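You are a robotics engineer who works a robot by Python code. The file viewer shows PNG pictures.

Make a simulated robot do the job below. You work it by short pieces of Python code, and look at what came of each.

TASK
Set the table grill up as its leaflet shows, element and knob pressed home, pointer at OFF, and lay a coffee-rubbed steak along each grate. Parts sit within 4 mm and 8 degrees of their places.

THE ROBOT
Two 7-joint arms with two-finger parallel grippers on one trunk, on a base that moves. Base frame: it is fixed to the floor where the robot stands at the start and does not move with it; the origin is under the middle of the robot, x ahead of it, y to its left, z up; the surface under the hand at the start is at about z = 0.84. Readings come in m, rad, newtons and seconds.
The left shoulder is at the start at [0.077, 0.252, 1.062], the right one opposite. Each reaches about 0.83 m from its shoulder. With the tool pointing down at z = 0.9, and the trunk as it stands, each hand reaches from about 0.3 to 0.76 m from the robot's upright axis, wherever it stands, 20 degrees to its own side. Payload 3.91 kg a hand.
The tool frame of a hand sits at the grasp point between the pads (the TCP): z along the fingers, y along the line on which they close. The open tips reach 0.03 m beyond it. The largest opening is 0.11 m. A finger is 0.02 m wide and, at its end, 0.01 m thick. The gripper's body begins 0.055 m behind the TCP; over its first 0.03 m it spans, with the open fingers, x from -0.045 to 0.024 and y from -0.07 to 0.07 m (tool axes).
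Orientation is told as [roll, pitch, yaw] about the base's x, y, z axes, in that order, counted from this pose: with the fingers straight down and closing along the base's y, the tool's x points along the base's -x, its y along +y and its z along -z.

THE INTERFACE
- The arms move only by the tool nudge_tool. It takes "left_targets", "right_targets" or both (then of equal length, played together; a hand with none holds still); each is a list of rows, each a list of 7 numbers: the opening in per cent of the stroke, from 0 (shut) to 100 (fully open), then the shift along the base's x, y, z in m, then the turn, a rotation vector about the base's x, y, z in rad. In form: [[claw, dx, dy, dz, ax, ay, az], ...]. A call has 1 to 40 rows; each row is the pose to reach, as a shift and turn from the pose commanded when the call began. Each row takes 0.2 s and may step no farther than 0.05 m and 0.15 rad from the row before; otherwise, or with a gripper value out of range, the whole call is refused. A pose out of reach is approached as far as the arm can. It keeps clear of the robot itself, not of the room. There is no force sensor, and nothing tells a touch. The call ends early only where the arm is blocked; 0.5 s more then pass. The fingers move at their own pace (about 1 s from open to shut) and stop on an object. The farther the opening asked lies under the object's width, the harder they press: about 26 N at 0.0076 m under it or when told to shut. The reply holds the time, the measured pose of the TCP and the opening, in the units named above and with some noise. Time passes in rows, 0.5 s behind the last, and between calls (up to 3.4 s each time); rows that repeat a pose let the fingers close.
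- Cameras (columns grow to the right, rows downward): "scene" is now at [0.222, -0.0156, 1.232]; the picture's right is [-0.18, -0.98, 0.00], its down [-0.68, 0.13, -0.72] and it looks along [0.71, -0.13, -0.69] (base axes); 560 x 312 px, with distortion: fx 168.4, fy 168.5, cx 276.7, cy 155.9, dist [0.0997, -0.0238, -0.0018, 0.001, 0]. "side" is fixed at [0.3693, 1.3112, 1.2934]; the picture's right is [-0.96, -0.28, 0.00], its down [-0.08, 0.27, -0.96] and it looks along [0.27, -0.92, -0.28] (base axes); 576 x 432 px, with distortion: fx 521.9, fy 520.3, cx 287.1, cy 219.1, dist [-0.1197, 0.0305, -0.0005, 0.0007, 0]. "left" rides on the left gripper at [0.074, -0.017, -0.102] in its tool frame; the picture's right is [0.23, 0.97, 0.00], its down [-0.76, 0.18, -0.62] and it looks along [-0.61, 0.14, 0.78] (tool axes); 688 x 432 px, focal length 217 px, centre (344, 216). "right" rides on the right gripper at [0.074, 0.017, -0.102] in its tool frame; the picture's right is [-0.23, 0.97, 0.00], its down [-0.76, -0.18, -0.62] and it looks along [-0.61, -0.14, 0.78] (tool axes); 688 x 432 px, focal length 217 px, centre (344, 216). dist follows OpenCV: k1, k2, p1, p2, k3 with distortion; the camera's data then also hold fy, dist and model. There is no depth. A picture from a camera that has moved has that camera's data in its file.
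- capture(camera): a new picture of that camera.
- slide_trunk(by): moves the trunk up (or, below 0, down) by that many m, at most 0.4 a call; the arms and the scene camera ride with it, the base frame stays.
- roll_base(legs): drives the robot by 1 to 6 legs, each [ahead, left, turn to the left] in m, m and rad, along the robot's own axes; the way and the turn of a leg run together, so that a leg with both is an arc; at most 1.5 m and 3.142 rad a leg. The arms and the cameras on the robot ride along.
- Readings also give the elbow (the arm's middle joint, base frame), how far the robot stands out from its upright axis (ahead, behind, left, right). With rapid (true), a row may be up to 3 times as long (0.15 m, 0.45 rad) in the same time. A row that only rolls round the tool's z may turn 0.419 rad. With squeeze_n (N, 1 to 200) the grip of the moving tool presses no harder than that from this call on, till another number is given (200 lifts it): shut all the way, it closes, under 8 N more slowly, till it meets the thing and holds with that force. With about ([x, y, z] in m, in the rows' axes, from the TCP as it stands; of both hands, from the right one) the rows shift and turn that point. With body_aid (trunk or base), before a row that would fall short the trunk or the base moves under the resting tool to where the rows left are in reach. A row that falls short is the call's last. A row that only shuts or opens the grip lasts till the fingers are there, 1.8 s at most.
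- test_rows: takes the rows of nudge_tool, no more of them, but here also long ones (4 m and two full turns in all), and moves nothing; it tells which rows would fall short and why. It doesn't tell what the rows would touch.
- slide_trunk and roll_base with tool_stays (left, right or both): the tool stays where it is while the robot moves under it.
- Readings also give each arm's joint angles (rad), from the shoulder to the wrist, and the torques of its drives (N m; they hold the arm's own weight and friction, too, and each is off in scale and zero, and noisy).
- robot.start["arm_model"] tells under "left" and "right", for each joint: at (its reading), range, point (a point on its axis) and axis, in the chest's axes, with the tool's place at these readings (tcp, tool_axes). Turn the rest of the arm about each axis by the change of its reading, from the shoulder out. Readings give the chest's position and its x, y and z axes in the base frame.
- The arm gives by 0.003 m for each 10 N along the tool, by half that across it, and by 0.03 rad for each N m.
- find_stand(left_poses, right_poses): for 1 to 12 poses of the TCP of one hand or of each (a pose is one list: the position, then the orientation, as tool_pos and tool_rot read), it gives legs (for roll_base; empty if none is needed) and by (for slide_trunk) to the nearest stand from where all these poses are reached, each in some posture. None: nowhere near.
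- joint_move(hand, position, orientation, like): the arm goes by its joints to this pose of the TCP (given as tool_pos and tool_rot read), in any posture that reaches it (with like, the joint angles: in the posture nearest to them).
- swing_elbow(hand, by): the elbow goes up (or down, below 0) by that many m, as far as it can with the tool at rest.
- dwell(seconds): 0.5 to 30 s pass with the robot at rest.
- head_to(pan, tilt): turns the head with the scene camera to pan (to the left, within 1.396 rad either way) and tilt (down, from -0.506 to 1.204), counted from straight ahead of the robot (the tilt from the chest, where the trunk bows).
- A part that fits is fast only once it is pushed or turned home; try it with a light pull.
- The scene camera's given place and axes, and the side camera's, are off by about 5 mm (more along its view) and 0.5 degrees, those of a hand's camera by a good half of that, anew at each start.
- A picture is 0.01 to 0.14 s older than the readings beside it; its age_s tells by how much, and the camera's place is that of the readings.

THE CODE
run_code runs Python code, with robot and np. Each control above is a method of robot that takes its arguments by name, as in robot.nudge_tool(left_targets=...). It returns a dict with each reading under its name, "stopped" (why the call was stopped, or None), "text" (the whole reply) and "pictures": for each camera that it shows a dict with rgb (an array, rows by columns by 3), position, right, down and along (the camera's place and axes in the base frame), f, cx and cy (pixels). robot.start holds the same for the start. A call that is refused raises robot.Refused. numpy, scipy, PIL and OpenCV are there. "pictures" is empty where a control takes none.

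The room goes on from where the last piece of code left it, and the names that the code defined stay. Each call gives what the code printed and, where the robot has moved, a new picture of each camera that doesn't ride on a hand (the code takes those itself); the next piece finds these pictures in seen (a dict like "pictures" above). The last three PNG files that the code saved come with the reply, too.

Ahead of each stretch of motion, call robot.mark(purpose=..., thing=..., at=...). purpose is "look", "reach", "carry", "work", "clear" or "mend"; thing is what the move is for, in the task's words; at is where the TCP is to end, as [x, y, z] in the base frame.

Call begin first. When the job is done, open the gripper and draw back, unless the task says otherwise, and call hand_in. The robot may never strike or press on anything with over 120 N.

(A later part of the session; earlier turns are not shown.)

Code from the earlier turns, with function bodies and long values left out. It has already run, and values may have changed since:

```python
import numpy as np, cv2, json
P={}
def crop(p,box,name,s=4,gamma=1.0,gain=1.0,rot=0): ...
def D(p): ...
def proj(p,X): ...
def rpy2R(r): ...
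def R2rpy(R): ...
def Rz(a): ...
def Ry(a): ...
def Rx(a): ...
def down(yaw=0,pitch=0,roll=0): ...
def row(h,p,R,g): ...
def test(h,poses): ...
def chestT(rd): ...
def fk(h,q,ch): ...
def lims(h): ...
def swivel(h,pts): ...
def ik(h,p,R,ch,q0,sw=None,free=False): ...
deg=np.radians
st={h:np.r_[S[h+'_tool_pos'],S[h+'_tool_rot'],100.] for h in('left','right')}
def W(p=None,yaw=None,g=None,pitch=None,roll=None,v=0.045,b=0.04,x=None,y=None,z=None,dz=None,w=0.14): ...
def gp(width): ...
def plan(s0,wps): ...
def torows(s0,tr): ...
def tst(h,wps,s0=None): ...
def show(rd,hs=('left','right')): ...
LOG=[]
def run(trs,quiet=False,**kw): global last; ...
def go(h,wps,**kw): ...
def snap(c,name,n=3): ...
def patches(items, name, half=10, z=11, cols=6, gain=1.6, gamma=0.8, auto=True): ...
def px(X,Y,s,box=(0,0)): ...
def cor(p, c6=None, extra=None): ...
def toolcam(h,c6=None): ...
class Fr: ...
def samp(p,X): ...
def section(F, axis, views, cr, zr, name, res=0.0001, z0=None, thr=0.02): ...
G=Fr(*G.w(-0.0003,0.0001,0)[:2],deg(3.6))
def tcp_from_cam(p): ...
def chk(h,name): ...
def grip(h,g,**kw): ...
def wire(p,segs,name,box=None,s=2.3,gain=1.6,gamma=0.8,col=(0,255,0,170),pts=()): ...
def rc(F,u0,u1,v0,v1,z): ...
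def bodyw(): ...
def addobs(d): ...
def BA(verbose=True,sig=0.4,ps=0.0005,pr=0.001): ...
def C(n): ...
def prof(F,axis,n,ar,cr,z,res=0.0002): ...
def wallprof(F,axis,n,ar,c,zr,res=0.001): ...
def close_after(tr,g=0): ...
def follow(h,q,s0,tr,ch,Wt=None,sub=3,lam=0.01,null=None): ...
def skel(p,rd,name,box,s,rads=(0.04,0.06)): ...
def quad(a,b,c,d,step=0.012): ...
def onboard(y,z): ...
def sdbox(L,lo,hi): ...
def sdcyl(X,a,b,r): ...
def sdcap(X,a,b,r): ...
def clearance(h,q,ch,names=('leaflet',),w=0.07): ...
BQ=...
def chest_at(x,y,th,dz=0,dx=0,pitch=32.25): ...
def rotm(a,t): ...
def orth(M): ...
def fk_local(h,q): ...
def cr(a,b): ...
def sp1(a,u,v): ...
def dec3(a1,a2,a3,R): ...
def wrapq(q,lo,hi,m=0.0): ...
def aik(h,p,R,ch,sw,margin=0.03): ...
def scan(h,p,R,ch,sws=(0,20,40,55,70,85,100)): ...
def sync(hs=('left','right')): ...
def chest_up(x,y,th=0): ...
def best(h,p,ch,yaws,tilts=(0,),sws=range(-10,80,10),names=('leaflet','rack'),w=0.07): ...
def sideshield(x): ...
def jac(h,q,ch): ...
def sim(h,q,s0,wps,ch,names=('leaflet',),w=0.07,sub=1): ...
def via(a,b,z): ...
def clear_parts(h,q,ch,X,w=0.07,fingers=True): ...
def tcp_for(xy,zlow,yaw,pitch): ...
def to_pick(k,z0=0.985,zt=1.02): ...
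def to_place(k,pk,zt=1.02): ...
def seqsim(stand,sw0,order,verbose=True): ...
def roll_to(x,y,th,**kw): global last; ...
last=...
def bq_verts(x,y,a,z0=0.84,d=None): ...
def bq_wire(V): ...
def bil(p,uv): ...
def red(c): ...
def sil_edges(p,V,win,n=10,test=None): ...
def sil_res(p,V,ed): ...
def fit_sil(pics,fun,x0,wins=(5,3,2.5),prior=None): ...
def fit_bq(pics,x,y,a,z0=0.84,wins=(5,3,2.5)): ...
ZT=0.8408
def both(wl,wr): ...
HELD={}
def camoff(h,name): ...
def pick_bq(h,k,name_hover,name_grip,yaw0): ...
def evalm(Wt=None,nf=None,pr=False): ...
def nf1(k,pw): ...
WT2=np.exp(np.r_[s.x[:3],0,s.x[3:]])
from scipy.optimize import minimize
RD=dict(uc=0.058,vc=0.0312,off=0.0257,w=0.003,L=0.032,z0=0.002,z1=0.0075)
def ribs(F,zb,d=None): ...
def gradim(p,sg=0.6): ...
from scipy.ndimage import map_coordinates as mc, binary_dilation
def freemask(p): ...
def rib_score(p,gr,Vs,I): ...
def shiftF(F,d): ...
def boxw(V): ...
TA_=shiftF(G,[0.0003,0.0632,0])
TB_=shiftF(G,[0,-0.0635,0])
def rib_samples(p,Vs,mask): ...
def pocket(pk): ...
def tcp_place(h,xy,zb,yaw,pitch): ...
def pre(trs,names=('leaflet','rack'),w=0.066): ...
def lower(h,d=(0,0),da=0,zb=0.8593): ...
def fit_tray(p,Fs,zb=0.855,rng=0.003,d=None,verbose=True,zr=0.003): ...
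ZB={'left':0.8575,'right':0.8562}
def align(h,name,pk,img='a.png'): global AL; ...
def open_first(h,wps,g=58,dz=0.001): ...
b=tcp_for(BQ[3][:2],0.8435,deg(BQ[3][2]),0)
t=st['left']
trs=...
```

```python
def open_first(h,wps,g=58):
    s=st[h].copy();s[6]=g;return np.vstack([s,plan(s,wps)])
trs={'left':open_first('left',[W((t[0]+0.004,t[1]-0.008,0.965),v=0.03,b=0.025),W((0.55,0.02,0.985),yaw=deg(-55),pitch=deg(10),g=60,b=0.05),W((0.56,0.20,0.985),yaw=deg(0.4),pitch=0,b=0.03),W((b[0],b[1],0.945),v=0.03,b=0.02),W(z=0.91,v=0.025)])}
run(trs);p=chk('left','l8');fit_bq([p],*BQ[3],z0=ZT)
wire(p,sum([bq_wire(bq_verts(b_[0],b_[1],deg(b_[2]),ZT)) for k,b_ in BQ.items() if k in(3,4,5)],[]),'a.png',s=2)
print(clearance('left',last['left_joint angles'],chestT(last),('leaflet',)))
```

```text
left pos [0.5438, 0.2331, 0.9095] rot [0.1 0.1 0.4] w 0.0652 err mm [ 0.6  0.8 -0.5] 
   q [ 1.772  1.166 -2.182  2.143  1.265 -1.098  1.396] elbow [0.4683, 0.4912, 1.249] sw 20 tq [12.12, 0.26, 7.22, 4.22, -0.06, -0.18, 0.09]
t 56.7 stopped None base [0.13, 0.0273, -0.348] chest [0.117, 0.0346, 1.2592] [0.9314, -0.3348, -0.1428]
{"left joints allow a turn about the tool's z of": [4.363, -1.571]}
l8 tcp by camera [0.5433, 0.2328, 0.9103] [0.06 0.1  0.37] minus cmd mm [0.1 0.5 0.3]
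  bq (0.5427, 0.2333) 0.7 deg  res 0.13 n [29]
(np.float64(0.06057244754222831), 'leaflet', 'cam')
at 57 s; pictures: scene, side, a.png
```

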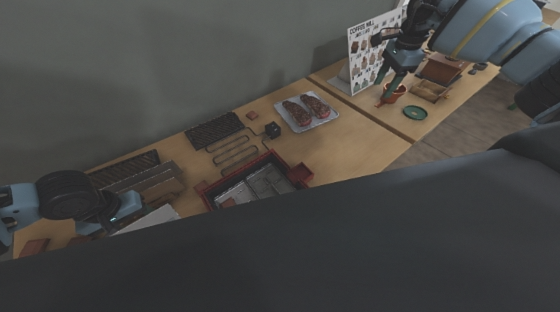

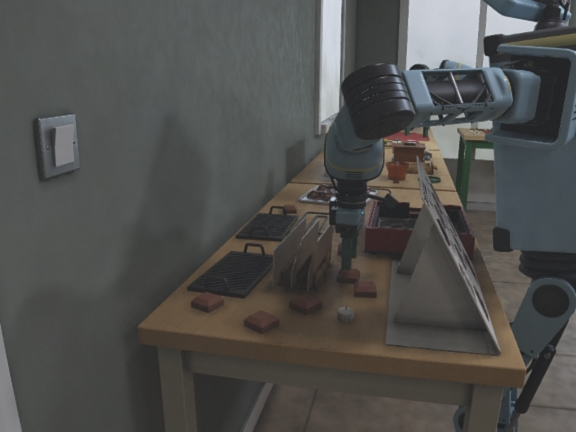

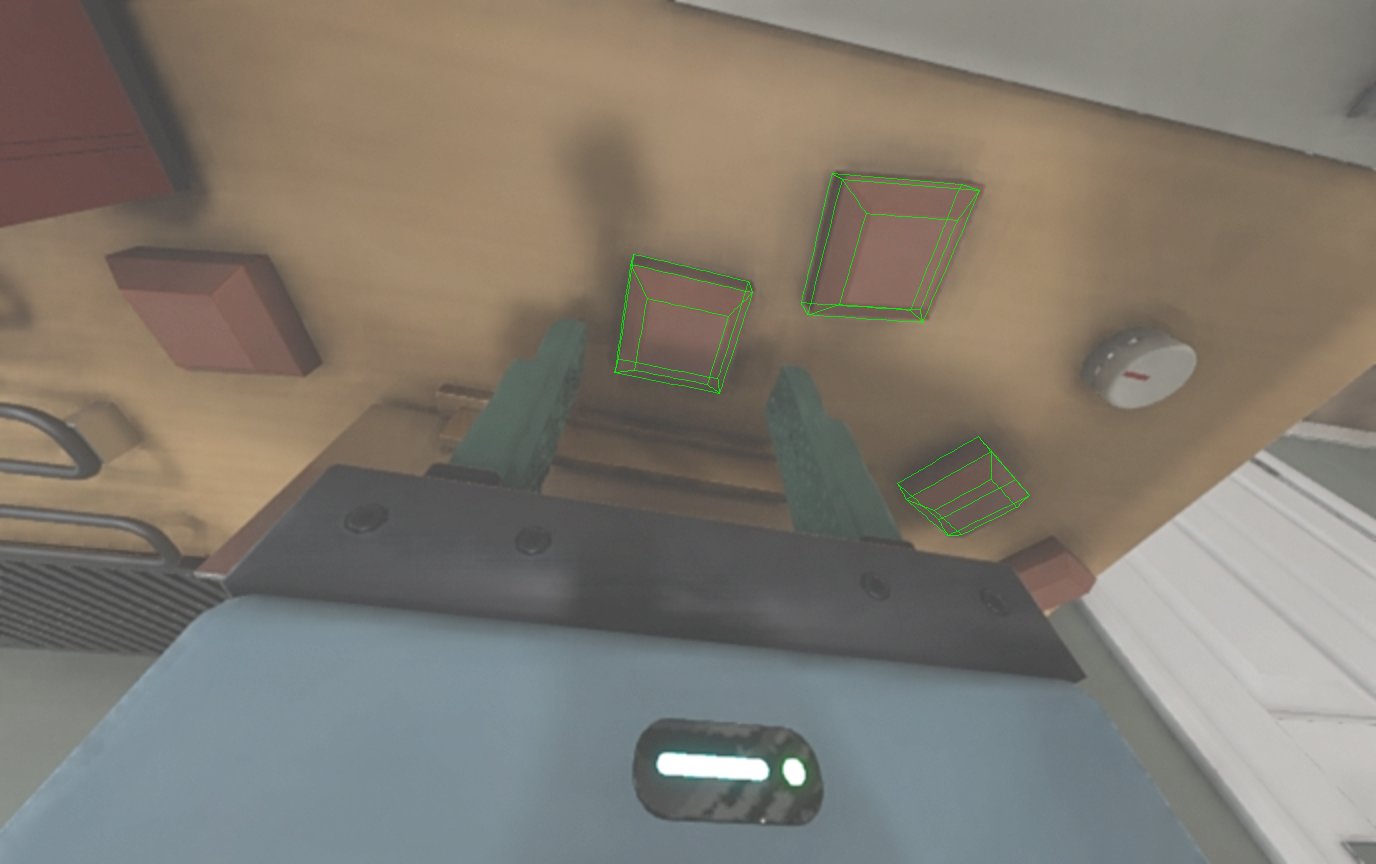

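```python
def held_meas(h,k,name,img='b.png'):
    p=chk(h,name);b=BQ[k];t,R=tcp_from_cam(p);r=fit_bq([p],*b,z0=ZT)
    HELD[h]=dict(V=(bq_verts(r[0],r[1],deg(r[2]),ZT)-t)@R,k=k);yd=(r[2]-np.degrees(R2rpy(R)[2])+45)%90-45
    print('held: bottom centre in tool mm',np.round(HELD[h]['V'][:4].mean(0)*1000,1),'yaw diff %.1f'%yd,'width',last[h+'_gripper_width'])
    # the pads square the briquette up
    HELD[h]=dict(V=(bq_verts(r[0],r[1],deg(r[2]-yd*0.8),ZT)-t)@R,k=k)
    uv=proj(p,[r[0],r[1],ZT+0.01]).astype(int);wire(p,bq_wire(bq_verts(r[0],r[1],deg(r[2]),ZT)),img,(uv[0]-90,uv[1]-70,uv[0]+90,uv[1]+70),4)
    return 0.043<last[h+'_gripper_width']<0.047 and abs(yd)<2
b=tcp_for((0.5427,0.2328),0.8445,deg(0.6),0)
run({'left':close_after(plan(st['left'],[W(b,yaw=deg(0.6),v=0.02)]))})
ok=held_meas('left',3,'l9')
pk=pocket((1,1));yw=pk.a-np.pi/2;t=tcp_place('left',(pk.x,pk.y),0.874,yw,0)
trs={'left':plan(st['left'],[W(z=0.94,v=0.035,b=0.02),W((0.56,0.20,0.985),b=0.03),W((0.55,0.0,0.985),yaw=deg(-55),b=0.05),W((t[0]+0.004,t[1],0.965),yaw=yw,b=0.03),W(t,v=0.02)])}
if ok and pre(trs):
    robot.mark(purpose="carry", thing="second briquette", at=[float(t[0]),float(t[1]),0.895])
    run(trs);align('left','l10',(1,1))
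```

```text
left pos [0.5428, 0.2325, 0.8754] rot [0.1 0.  0.6] w 0.045 err mm [ 0.1 -0.3  0.9] 
   q [ 1.651  1.129 -2.157  2.079  1.201 -1.038  1.414] elbow [0.4734, 0.4803, 1.2289] sw 21 tq [11.28, 1.5, 6.97, 4.17, -0.03, -0.18, 0.04]
t 58.7 stopped None base [0.13, 0.0273, -0.348] chest [0.1162, 0.0349, 1.2598] [0.9319, -0.335, -0.139]
{"left joints allow a turn about the tool's z of": [4.538, -1.571]}
l9 tcp by camera [0.5425, 0.2344, 0.875] [0.09 0.13 0.62] minus cmd mm [-0.2  1.6  0.5]
  bq (0.5417, 0.2323) 0.5 deg  res 0.04 n [5]
held: bottom centre in tool mm [ 0.7 -2.1 34.2] yaw diff -0.1 width 0.045
  left plain end sw 15 j4 0.34 err 0  | leaflet 33 cam at [0.55 0.09 0.98] | rack 23 hand at [0.54 0.23 0.89]
  left weighted end sw 12 j4 0.34 err 0  | leaflet 33 cam at [0.55 0.09 0.98] | rack 23 hand at [0.54 0.23 0.89]
  left repel end sw 12 j4 0.34 err 0  | leaflet 33 cam at [0.55 0.09 0.98] | rack 23 hand at [0.54 0.23 0.89]
17 rows every row is in reach
left pos [0.4644, -0.0571, 0.9073] rot [  0.1   0.1 -86.4] w 0.045 err mm [-0.1 -0.3 -0.9] 
   q [ 1.646  0.269 -1.986  1.854  1.374 -1.176  0.473] elbow [0.5508, 0.2122, 1.2207] sw 13 tq [17.76, 1.0, 8.41, 3.49, 0.02, -0.21, 0.01]
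t 62.5 stopped None base [0.13, 0.0273, -0.348] chest [0.1171, 0.0345, 1.2591] [0.9313, -0.3348, -0.1434]
{"left joints allow a turn about the tool's z of": [3.491, -2.618]}
l10 tcp by camera [0.4629, -0.0576, 0.9084] [ -0.08  -0.08 -86.47] minus cmd mm [-1.6 -0.9  0.2]
  bq (0.4607, -0.0573) -86.3 deg  res 0.08 n [26]
  slip mm [ 0.  -0.2] bottom z 0.8742 tilt [ 0.   0.2 -0.  -0.2]
  tray shift mm [-4.37  0.32] deg 0.05 dz 0.1 score 0.270 (median 0.175) 345
  to pocket mm [-2.7  1.1] deg 0.14 bottom over tray floor mm 14.7
  clearance (np.float64(0.03838234133710837), 'leaflet', 'fore')
at 63 s; pictures: scene, side, b.png, a.png
```

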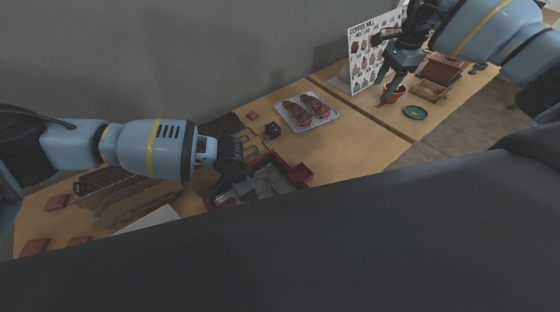

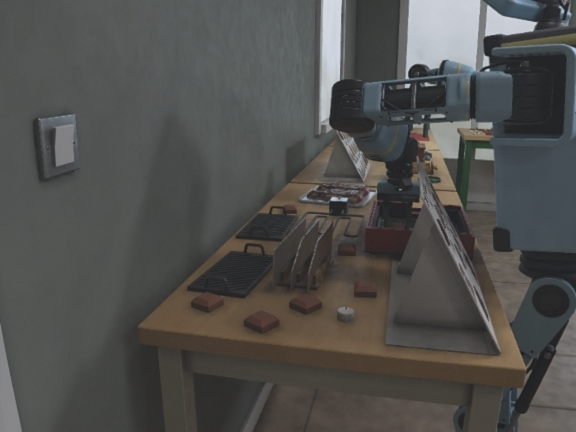

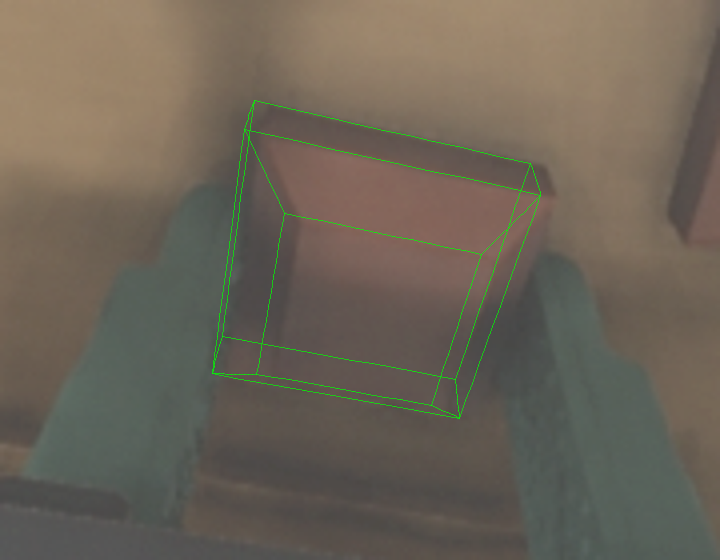

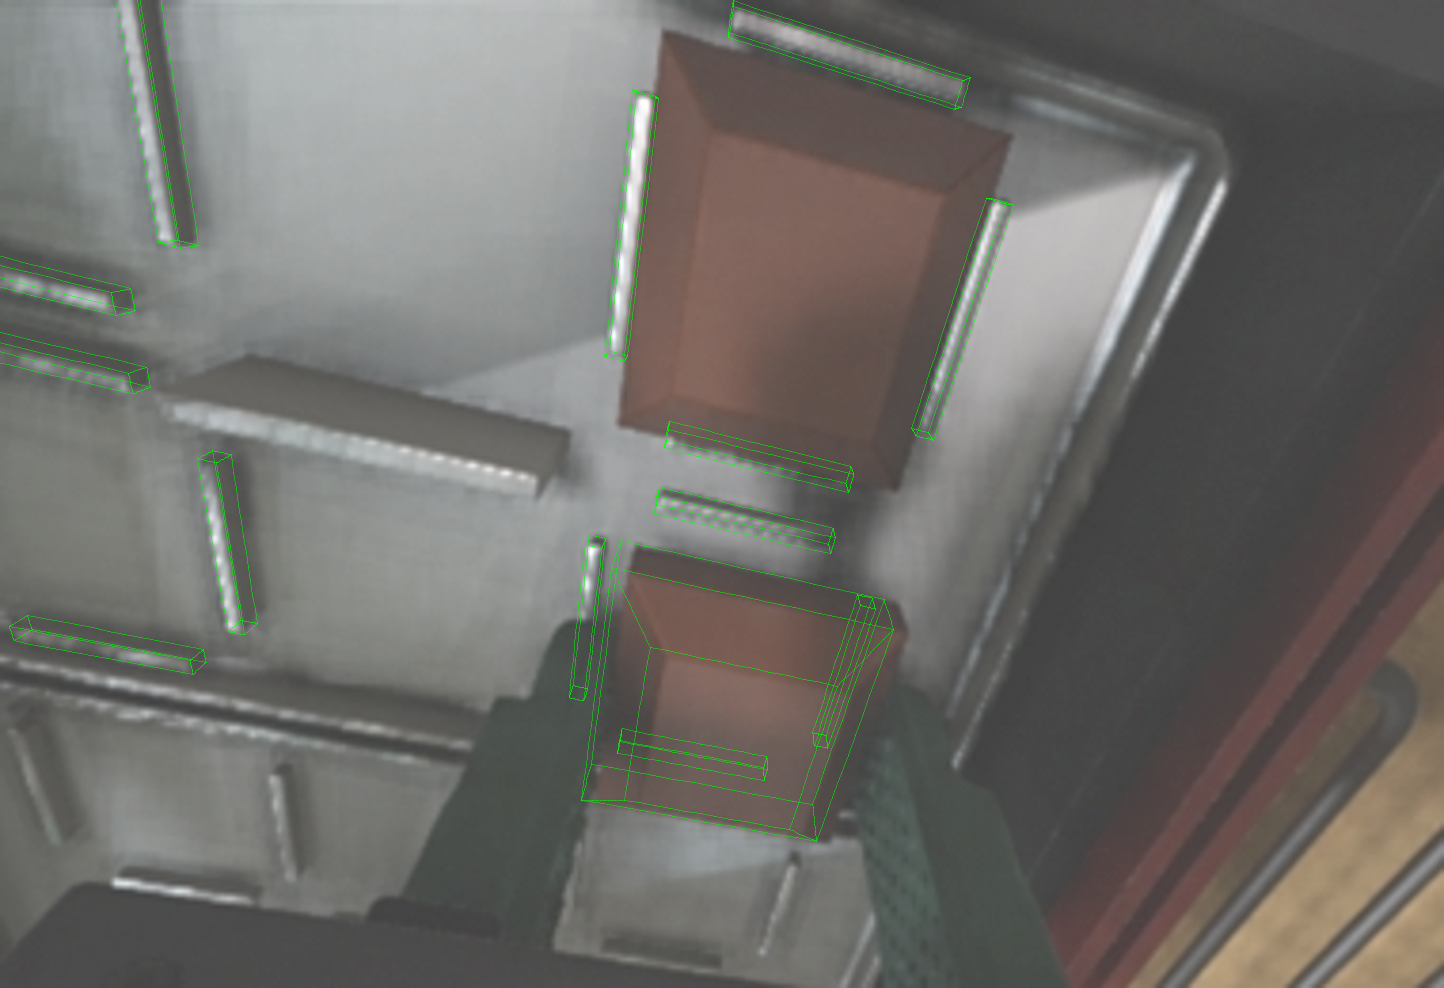

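```python
section(G,'v',[('l10',(-0.06,0.0))],(0.11,0.14),(0.89,0.925),'d.png',z0=0.9145,thr=0.1)
section(G,'v',[('l10',(-0.06,0.05))],(0.10,0.13),(0.89,0.925),'d.png',z0=0.901,thr=0.05)
section(G,'v',[('l10',(0.03,0.1))],(0.10,0.12),(0.89,0.925),'d.png',z0=0.870,thr=0.1)
fit_tray(C('l10'),[TB_],zb=0.8575,rng=0.005,zr=0)
snap('right','r11',4);snap('scene','s7',4)
wire(C('l10'),bodyw()[:3]+[rc(TA_,-.1125,.1125,-.062,.062,.870),rc(TB_,-.1125,.1125,-.062,.062,.870)],'a.png',gain=1.9)
```

```text
l10 cam (0.0436,1.0107) 
l10 cam (0.0436,1.0107) 90.1(0.11) 91.4(0.13) 93.1(0.08) 95.9(0.08) 132.6(0.12) 137.9(0.16) 142.0(0.18) 147.3(0.19)
l10 cam (0.0436,1.0107) 97.7(0.12) 99.7(0.28) 101.3(0.59) 105.6(0.22) 107.1(0.41)
  tray shift mm [-1.07 -0.61] deg -0.28 dz 0.0 score 0.281 (median 0.212) 185
at 63 s; pictures: d.png, a.png
```

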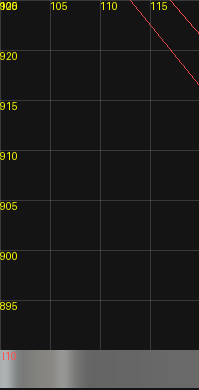

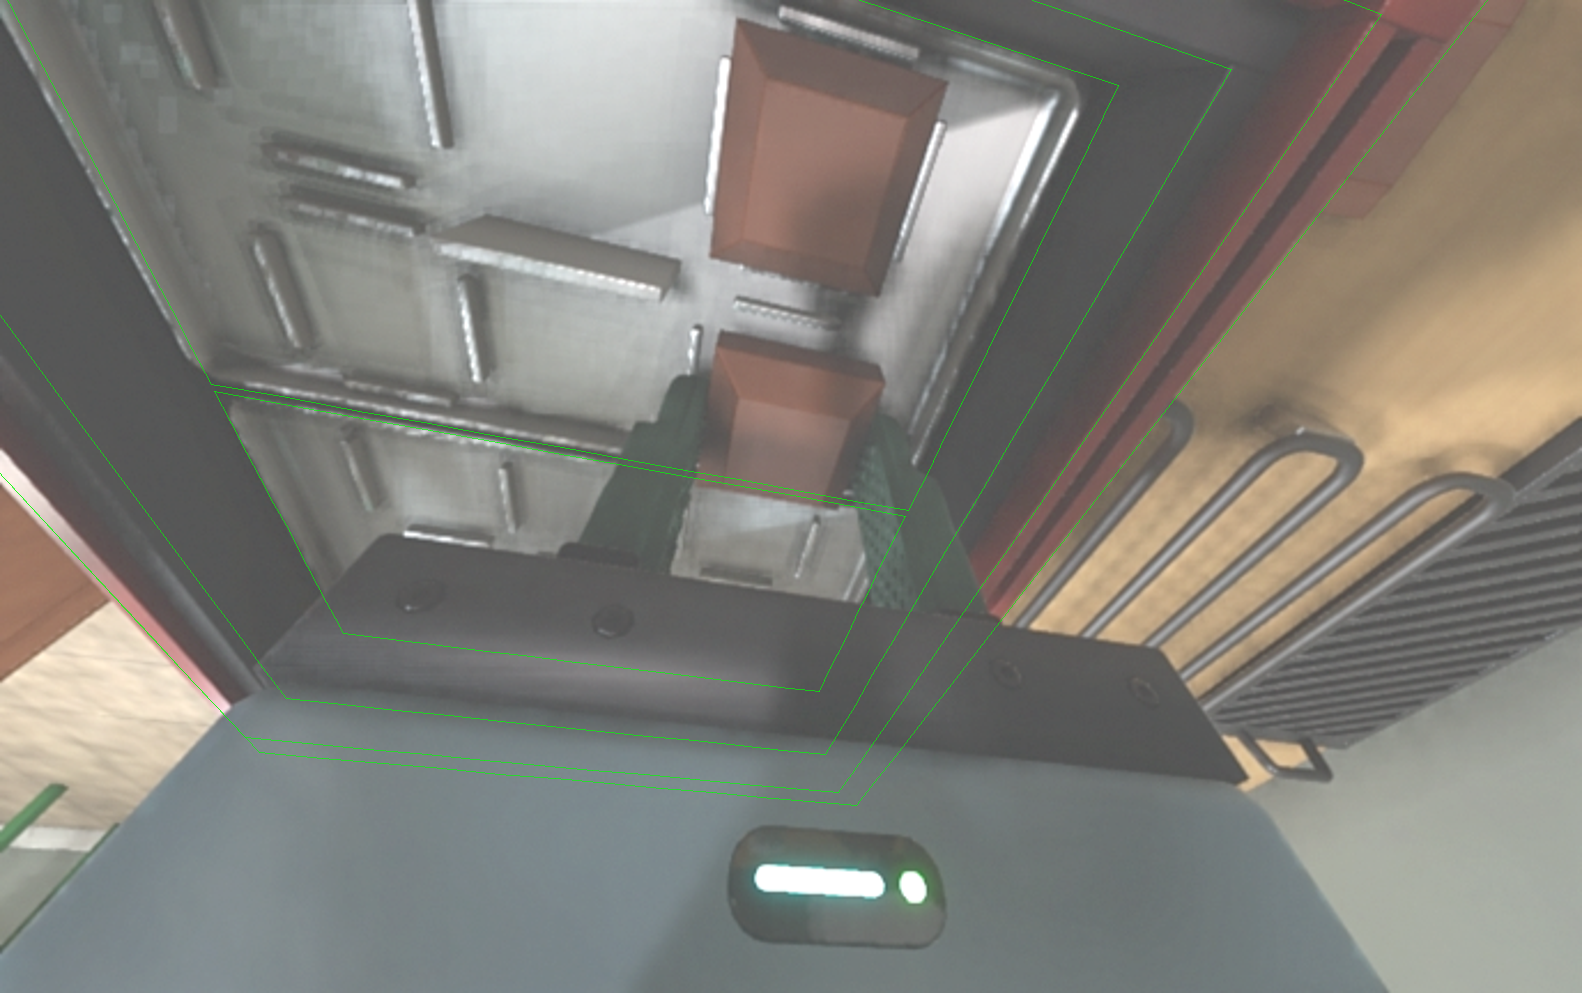

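```python
def held_V(h,t,R,dx,zb):
    yaw=R2rpy(R)[2];F=Fr(t[0],t[1],yaw);tip=F.l(t+R[:,2]*0.033)[0]
    c=F.w(tip+dx,0.0003,0);return bq_verts(c[0],c[1],yaw,zb)
def held_meas(h,k,name,img='b.png',zb=None):
    p=chk(h,name) if name not in P else C(name);t,R=tcp_from_cam(p);zb=ZT
    F=Fr(t[0],t[1],R2rpy(R)[2]);d0=F.l([BQ[k][0],BQ[k][1],0])[0]-F.l(t+R[:,2]*0.033)[0]
    r,e,n=fit_sil([p],lambda v:held_V(h,t,R,v[0],zb),[d0],(4,3,2.5));V=held_V(h,t,R,r[0],zb)
    HELD[h]=dict(V=(V-t)@R,k=k);print('held: expected dx %.1f fitted %.1f n %s; bottom centre in tool mm'%(d0*1000,r[0]*1000,n),np.round(HELD[h]['V'][:4].mean(0)*1000,1),'width',last[h+'_gripper_width'])
    uv=proj(p,V.mean(0)).astype(int);wire(p,bq_wire(V),img,(uv[0]-90,uv[1]-70,uv[0]+90,uv[1]+70),4,gain=2)
    return 0.043<last[h+'_gripper_width']<0.047
def align(h,name,pk,img='a.png'):
    global AL
    p=chk(h,name) if name not in P else C(name);t,R=tcp_from_cam(p);V=t+HELD[h]['V']@R.T
    c=V[:4].mean(0);e=V[0]-V[3];a=np.degrees(np.arctan2(e[1],e[0]));ax=np.r_[-R[:2,0]/np.linalg.norm(R[:2,0]),0]
    r,er,n=fit_sil([p],lambda v:V+ax*v[0],[0.0],(3,2.5));print('  slip mm %.1f n %s'%(r[0]*1000,n),'bottom z %.4f'%c[2],'tilt',np.round((V[:4,2]-c[2])*1000,1))
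    F0=TA_ if pk[1]<2 else TB_;F,Vs,_=fit_tray(p,[F0],zb=ZB[h],rng=0.005,zr=0.0015)
    pc=F.w((-1,1)[pk[0]]*RD['uc'],(1,-1)[pk[1]%2]*RD['vc'],0.857);d=pc[:2]-(c+ax*r[0]/2)[:2];da=(np.degrees(F.a)-a+45)%90-45
    over=c[2]-ZB[h]-F.dz*0.6-0.002
    print('  to pocket mm',np.round(d*1000,1),'deg %.2f'%da,'bottom over tray floor mm %.1f'%(over*1000),'tray in body',np.round(G.l([F.x,F.y,0])[:2]*1000,1));AL=dict(d=d,da=deg(da),over=over,F=F)
    uv=proj(p,c).astype(int);wire(p,sum([boxw(V_) for V_ in Vs],[])+bq_wire(V),img,(max(uv[0]-190,0),0,min(uv[0]+190,688),260),3.8,gain=1.5,col=(0,255,0,120))
    print('  clearance',clearance(h,last[h+'_joint angles'],chestT(last)))
def lower(h,over=0.0025,d=None,da=None):
    s=st[h];d=AL['d'] if d is None else d;da=AL['da'] if da is None else da
    return go(h,[W((s[0]+d[0],s[1]+d[1],s[2]-0.004),yaw=s[5]+da,v=0.006,b=0.001),W(z=s[2]+over-AL['over'],v=0.008)])
held_meas('left',3,'l9');align('left','l10',(1,1))
lower('left');align('left','l11',(1,1))
```

```text
held: expected dx 0.7 fitted -0.8 n [16]; bottom centre in tool mm [ 0.8  0.2 34.2] width 0.045
  slip mm 0.3 n [45] bottom z 0.8742 tilt [ 0.   0.2 -0.  -0.2]
  tray shift mm [-4.37  0.32] deg 0.05 dz 0.0 score 0.270 (median 0.171) 345
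  to pocket mm [-5.   0.9] deg 0.12 bottom over tray floor mm 14.7 tray in body [-4.1 63.5]
  clearance (np.float64(0.03838234133710837), 'leaflet', 'fore')
left pos [0.4592, -0.0558, 0.8951] rot [  0.1   0.1 -86.3] w 0.045 err mm [-0.3  0.1 -0.9] 
   q [ 1.621  0.262 -2.     1.847  1.346 -1.166  0.487] elbow [0.5477, 0.2094, 1.2146] sw 13 tq [17.33, 1.27, 8.3, 3.69, -0.07, -0.19, 0.04]
t 63.6 stopped None base [0.13, 0.0273, -0.348] chest [0.1171, 0.0345, 1.259] [0.9313, -0.3348, -0.1434]
{"left joints allow a turn about the tool's z of": [3.491, -2.618]}
l11 tcp by camera [0.4595, -0.0544, 0.8958] [ -0.02   0.08 -86.39] minus cmd mm [-0.   1.5 -0.2]
  slip mm 1.8 n [26] bottom z 0.8616 tilt [-0.   0.1  0.  -0.1]
  tray shift mm [-3.17  2.2 ] deg 0.15 dz -0.4 score 0.263 (median 0.175) 341
  to pocket mm [-0.6  0.3] deg 0.14 bottom over tray floor mm 2.4 tray in body [-2.9 65.4]
  clearance (np.float64(0.032362009530956096), 'leaflet', 'fore')
at 64 s; pictures: scene, side, b.png, a.png
```

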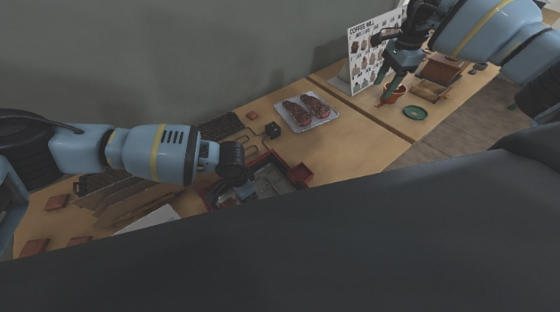

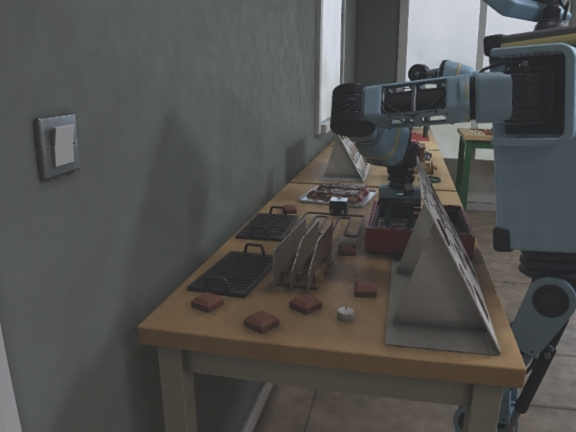

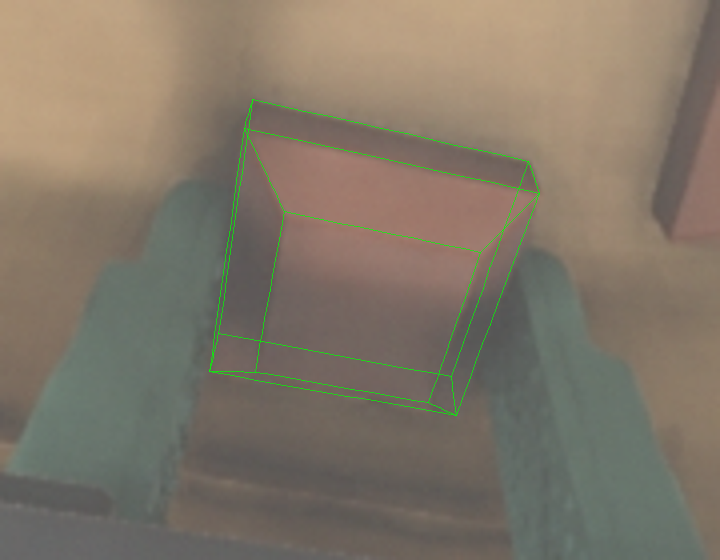

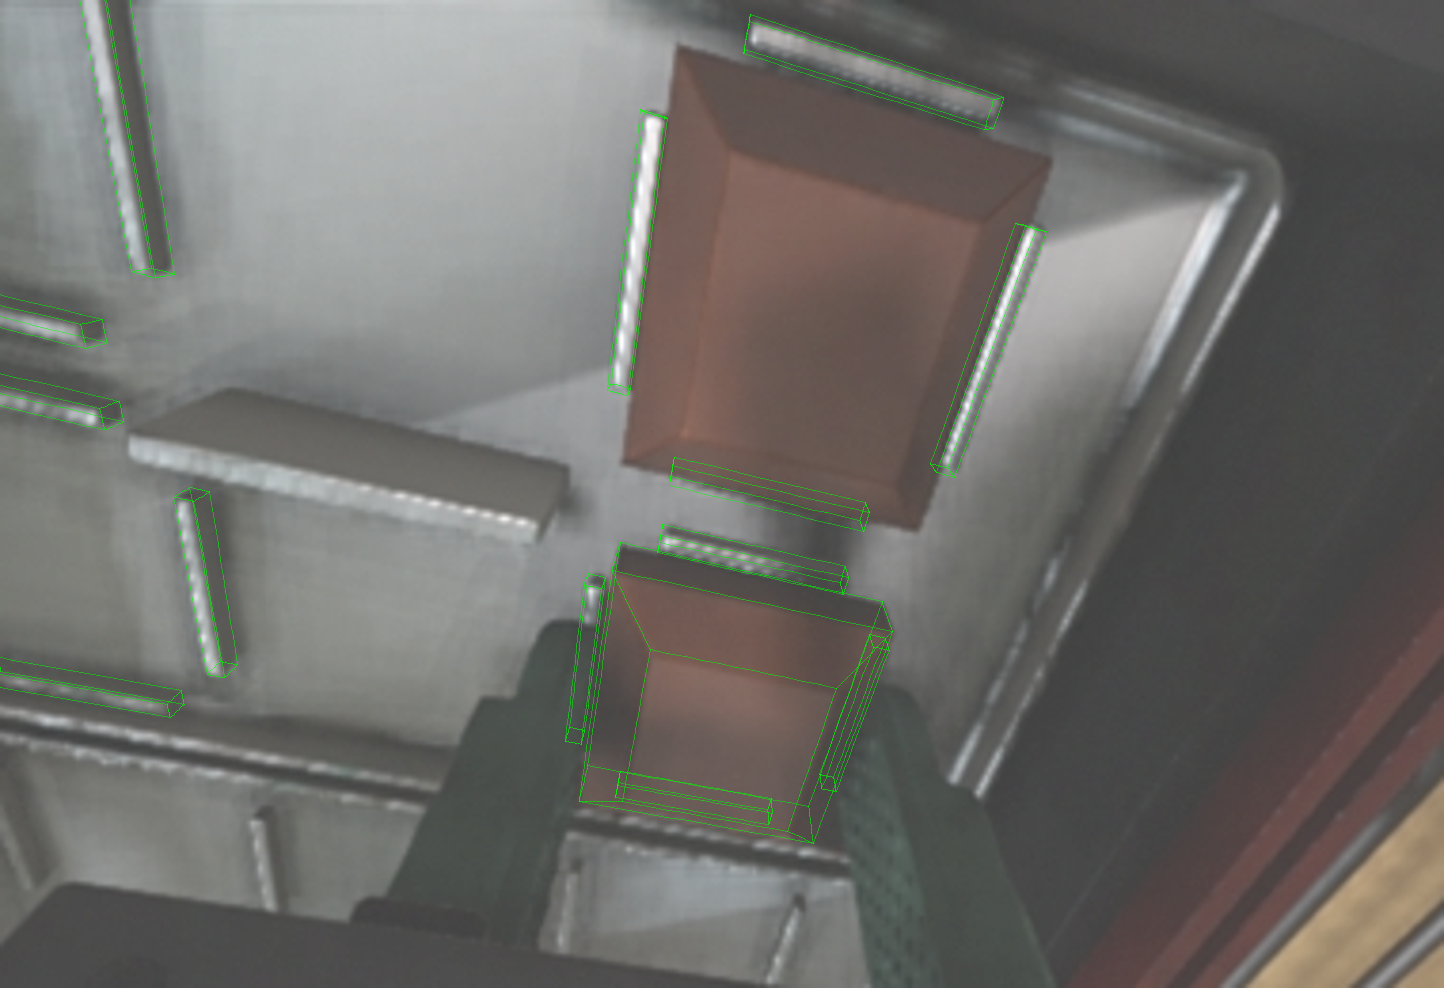

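```python
def body_lines():
    L=[]
    for u in(.1217,.1264,.130,.1347): L.append(((u,-.128,.9145),(u,.128,.9145)))
    for v in(.1345,.1392,.1427,.1473):
        L.append(((-.118,v,.9145),(.115,v,.9145)));L.append(((-.118,-v,.9145),(-.03,-v,.9145)));L.append(((.03,-v,.9145),(.115,-v,.9145)))
    for u in(-.1222,-.1302): L.append(((u,-.128,.9075),(u,.128,.9075)))
    return np.array(L)
def gradc(p,sg=0.7):
    g=cv2.GaussianBlur(np.log(p['rgb'].astype(np.float32)+10),(0,0),sg);return [(cv2.Sobel(g[...,i],cv2.CV_32F,1,0,ksize=3)/8,cv2.Sobel(g[...,i],cv2.CV_32F,0,1,ksize=3)/8) for i in(0,1)]
def handmask(p):
    a=cv2.GaussianBlur(p['rgb'].astype(np.float32),(0,0),1);m=(a[...,1]>a[...,0]*1.18)&(a[...,1]>a[...,2]*1.05)
    yy,xx=np.mgrid[:432,:688];h=p.get('raw',p)['cam'];x=xx if h=='left' else 670-xx
    m|=(yy>np.maximum(232+(x-165)*0.1375,232+(165-x)*1.05)+np.maximum(x-505,0)*1.1)
    return ~binary_dilation(m,iterations=3)
def fit_lines(p,F0,L,rng=0.003,zr=0.0015,verbose=True,step=0.004,lab='body',mask=None):
    gr=gradc(p);m=handmask(p) if mask is None else mask;A=[];B=[]
    for a,b in L:
        n=int(np.linalg.norm(b-a)/step)+1
        for t in np.linspace(0,1,n):
            X=a+(b-a)*t;c=proj(p,F0.w(*X))
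            if np.all(np.isfinite(c)) and 4<c[0]<683 and 4<c[1]<427 and m[int(c[1]),int(c[0])]: A.append(X);B.append(X+(b-a)/np.linalg.norm(b-a)*0.001)
    A=np.array(A);B=np.array(B)
    def sc(x):
        F=shiftF(F0,x);a=proj(p,F.w(A[:,0],A[:,1],A[:,2]+x[3]));b=proj(p,F.w(B[:,0],B[:,1],B[:,2]+x[3]));t=(b-a)/np.linalg.norm(b-a,axis=1,keepdims=True)
        g=sum(np.abs(mc(gx,[a[:,1],a[:,0]],order=1)*t[:,1]-mc(gy,[a[:,1],a[:,0]],order=1)*t[:,0]) for gx,gy in gr)
        return np.sqrt(g+1e-4).mean()*(1-0.002*((x[3]/0.001)**2+(x[2]/0.003)**2))
    g=np.arange(-rng,rng+1e-6,0.0006);S_=np.array([[sc([a,b,0,0]) for b in g] for a in g]);i,j=np.unravel_index(S_.argmax(),S_.shape)
    x0=np.array([g[i]*1000,g[j]*1000,0,0]);u=np.array([1e-3,1e-3,1/200,1e-3 if zr else 0])
    r=minimize(lambda x:-sc(x*u),x0,method='Nelder-Mead',options=dict(initial_simplex=x0+np.vstack([np.zeros(4),np.eye(4)*0.5]),xatol=0.05,fatol=1e-5));x=r.x*u
    if verbose: print('  %s shift mm'%lab,np.round(x[:2]*1000,2),'deg %.2f'%np.degrees(x[2]),'dz %.1f'%(x[3]*1000),'score %.3f (median %.3f)'%(-r.fun,np.median(S_)),len(A))
    F=shiftF(F0,x);F.dz=x[3];return F
def tray_in_body(name,F0,h):
    p=C(name);B=fit_lines(p,G,body_lines());F,_,_=fit_tray(p,[F0],zb=ZB[h],rng=0.005,zr=0.0015);print('  => tray in body mm',np.round(B.l([F.x,F.y,0])[:2]*1000,1),'deg %.2f'%np.degrees(F.a-B.a));return B,F
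for n in('l6','l7','l11'): print(n);tray_in_body(n,TA_,'left')
print('r10');tray_in_body('r10',TA_,'right');tray_in_body('r10',TB_,'right')
robot.mark(purpose="mend", thing="left briquette tray, slid 3 mm to the front", at=[float(st['left'][0]+0.004),float(st['left'][1]),float(st['left'][2])])
s=st['left'];go('left',[W((s[0]+0.0042,s[1]+0.0002,s[2]),v=0.003)])
chk('left','l12');tray_in_body('l12',TA_,'left');align('left','l12',(1,1))
```

```text
l6
  body shift mm [2.08 1.46] deg 0.17 dz -0.4 score 0.428 (median 0.228) 312
  tray shift mm [0.27 0.99] deg 0.17 dz 0.0 score 0.258 (median 0.180) 320
  => tray in body mm [-1.3 62.7] deg 0.00
l7
  body shift mm [1.42 0.95] deg 0.24 dz -0.5 score 0.435 (median 0.192) 266
  tray shift mm [-0.01  0.77] deg 0.02 dz 0.2 score 0.253 (median 0.170) 312
  => tray in body mm [-0.9 63. ] deg -0.21
l11
  body shift mm [-3.36 -3.01] deg 0.13 dz 0.3 score 0.358 (median 0.194) 161
  tray shift mm [-3.17  2.2 ] deg 0.15 dz -0.4 score 0.263 (median 0.175) 341
  => tray in body mm [ 0.6 68.4] deg 0.02
r10
  body shift mm [ 0.55 -0.71] deg 0.02 dz 1.0 score 0.453 (median 0.348) 629
  tray shift mm [ 2.44 -0.32] deg 0.10 dz -0.2 score 0.380 (median 0.257) 484
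  => tray in body mm [ 2.2 63.6] deg 0.08
  body shift mm [ 0.55 -0.71] deg 0.02 dz 1.0 score 0.453 (median 0.348) 629
  tray shift mm [ 1.39 -0.18] deg 0.06 dz -3.9 score 0.300 (median 0.212) 412
  => tray in body mm [  0.8 -63. ] deg 0.04
left pos [0.4632, -0.0548, 0.8958] rot [ -0.1   0.1 -86.3] w 0.045 err mm [-0.5  0.9 -0.2] 
   q [ 1.623  0.267 -1.997  1.84   1.351 -1.164  0.475] elbow [0.5473, 0.2135, 1.2154] sw 13 tq [18.42, 1.29, 8.17, 2.71, -0.11, -0.28, 0.04]
t 64.4 stopped None base [0.13, 0.0273, -0.348] chest [0.117, 0.0346, 1.2591] [0.9313, -0.3348, -0.1433]
{"left joints allow a turn about the tool's z of": [3.491, -2.618]}
l12 tcp by camera [0.4624, -0.0559, 0.8963] [ -0.06   0.02 -86.48] minus cmd mm [-1.3 -0.2  0.3]
  body shift mm [-3.92 -2.44] deg 0.06 dz 0.0 score 0.357 (median 0.199) 158
  tray shift mm [-0.92  0.8 ] deg 0.26 dz -0.5 score 0.271 (median 0.179) 363
  => tray in body mm [ 3.4 66.4] deg 0.20
  slip mm 0.3 n [36] bottom z 0.8621 tilt [-0.   0.1  0.  -0.1]
  tray shift mm [-0.92  0.8 ] deg 0.26 dz -0.5 score 0.271 (median 0.179) 363
  to pocket mm [-1.  -0.1] deg 0.34 bottom over tray floor mm 2.9 tray in body [-0.6 64. ]
  clearance (np.float64(0.03448996977160024), 'leaflet', 'fore')
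at 64 s; pictures: scene, side, a.png
```

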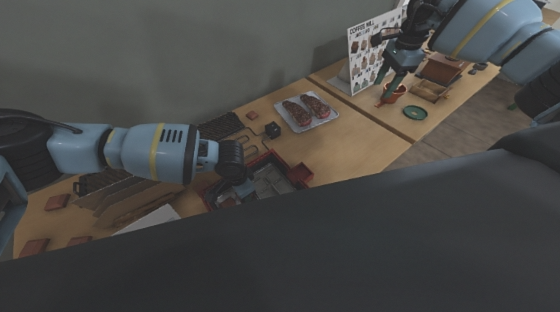

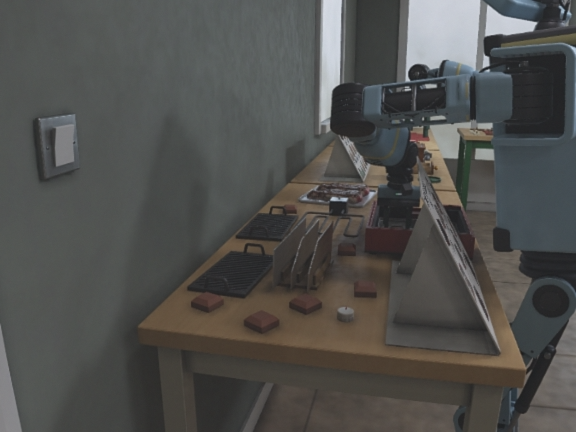

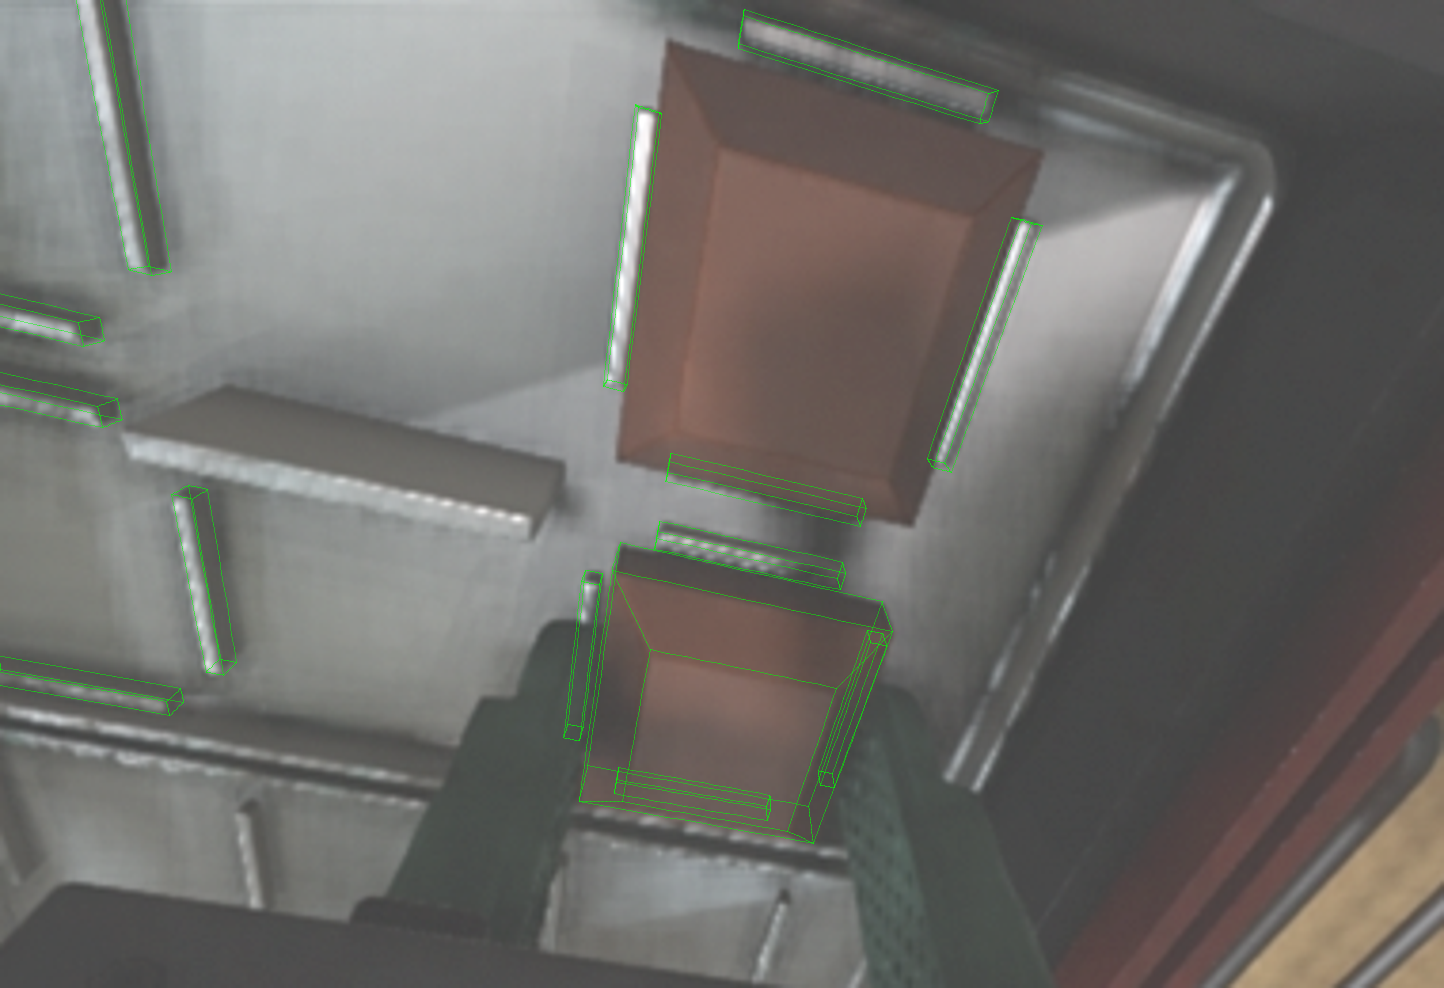

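```python
for n in('l10','l11','l12'):
    section(G,'v',[(n,(0.02,0.08))],(0.11,0.14),(0.89,0.925),'d.png',z0=0.9145,thr=0.08)
    section(G,'v',[(n,(0.0,0.04))],(-0.135,-0.11),(0.89,0.925),'d.png',z0=0.9075,thr=0.08)
    fit_lines(C(n),G,body_lines(),rng=0.0015)
```

```text
l10 cam (0.0436,1.0107) 106.5(0.08) 121.6(0.30) 126.2(0.37) 129.8(0.33) 134.4(0.21) 139.5(0.23) 141.3(0.36) 143.4(0.29) 145.4(0.67)
l10 cam (0.0436,1.0107) -126.6(0.25)
  body shift mm [ 0.63 -1.68] deg 0.14 dz -0.8 score 0.372 (median 0.239) 185
l11 cam (0.0402,0.9983) 105.3(0.08) 106.3(0.09) 112.3(0.08) 122.8(0.29) 127.5(0.37) 131.1(0.31) 135.9(0.46) 137.9(0.38) 139.9(0.83) 155.8(0.69) 157.9(0.58)
l11 cam (0.0402,0.9983) -118.5(0.25) -106.2(0.10)
  body shift mm [ 2.23 -0.6 ] deg 0.14 dz -0.9 score 0.377 (median 0.189) 161
l12 cam (0.0432,0.9987) 122.1(0.29) 126.7(0.38) 130.3(0.31) 136.7(0.39) 138.8(0.32) 140.7(0.76) 156.7(0.69) 158.9(0.56)
l12 cam (0.0432,0.9987) -115.5(0.28) -105.9(0.11)
  body shift mm [-1.16 -0.71] deg 0.02 dz 1.5 score 0.407 (median 0.214) 158
at 64 s; pictures: d.png
```

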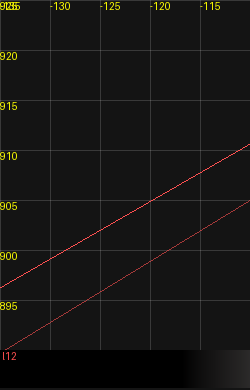

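```python
TA_=shiftF(G,[-0.0005,0.0635,deg(0.1)])
print('plain');e=evalm(pr=True);print('weighted');e=evalm(Wt=WT2,pr=True);print('repel');e=evalm(nf=nf1(0.1,9),pr=True)
def nf2(k,m):
    def f(h,q):
        lo,hi=lims(h);return k*(np.maximum(0,1-(q-lo)/m)-np.maximum(0,1-(hi-q)/m))
    return f
for k,m in((0.05,0.5),(0.2,0.5),(0.1,0.3),(0.03,1.0)): print(k,m,np.round(evalm(nf=nf2(k,m)),1))
for h,s0,q0,tr,q1,ch in LOG[-12:]:
    f=lambda q:np.degrees(swivel(h,fk(h,q,ch)[2]));print(h,len(tr),'%.1f -> %.1f'%(f(q0),f(q1)),q1)
```

```text
plain
[-2.2  0.3 -0.1 -0.3  0.7  1.4  0.3 -3.3 -0.3  0.5  6.1  0.   2.5  0.8 -0.5  1.5  1.4]
weighted
[ 0.   0.4 -0.9  0.8  0.1  1.6 -0.1 -1.  -1.3  1.1  0.6 -0.6  1.7 -3.1  6.2  0.5 -1.6]
repel
[-0.1 -0.8 -0.7 -4.  -1.   0.3  0.1 -4.6 -1.1 -0.1  1.1  1.6  0.7 -2.3 -2.7  0.1 -1.7]
0.05 0.5 [-1.  -0.5 -0.3 -2.8 -0.1  0.6  0.3 -3.1 -0.5  0.5  3.4  1.5  1.5  0.4 -0.8  0.8  1. ]
0.2 0.5 [-0.8 -1.4 -0.7 -6.3 -1.9 -0.1  0.4 -2.7 -0.9  0.4 -1.4  5.  -0.7 -0.5 -1.4 -0.8  0.1]
0.1 0.3 [ 1.4  0.2 -0.1 -0.3  0.7  1.4  0.3 -2.8 -0.3  0.5  5.   0.   2.5  0.8 -0.5  1.5  1.4]
0.03 1.0 [-2.5 -1.  -0.9 -4.6 -1.4 -0.  -0.1 -6.3 -1.5 -0.4  2.   1.9  1.1 -1.5 -2.3  0.4 -1.4]
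right 6 12.0 -> 13.1 [ 2.433  0.723 -1.843  2.19  -1.431  1.386  1.363]
right 4 13.1 -> 12.0 [ 2.487  0.73  -1.782  2.175 -1.342  1.447  1.34 ]
left 11 14.1 -> 22.4 [ 1.777  0.899 -2.192  2.012  1.646 -1.066  1.398]
right 11 -2.3 -> -4.3 [ 1.724  0.991 -1.489  1.154 -1.597  1.665 -1.229]
left 4 22.4 -> 21.8 [ 1.66   0.885 -2.152  1.951  1.583 -1.044  1.379]
left 17 21.8 -> 17.7 [ 1.686  0.255 -2.058  1.869  1.511 -1.342  0.464]
left 3 17.7 -> 17.5 [ 1.66   0.248 -2.07   1.845  1.492 -1.33   0.456]
left 18 17.5 -> 19.6 [ 1.772  1.166 -2.182  2.143  1.265 -1.098  1.396]
left 4 19.5 -> 21.2 [ 1.651  1.129 -2.157  2.079  1.201 -1.038  1.414]
left 17 21.3 -> 13.5 [ 1.646  0.269 -1.986  1.854  1.374 -1.176  0.473]
left 4 13.5 -> 13.2 [ 1.621  0.262 -2.     1.847  1.346 -1.166  0.487]
left 3 13.2 -> 13.3 [ 1.623  0.267 -1.997  1.84   1.351 -1.164  0.475]
at 64 s; pictures: none, as the robot has not moved
```

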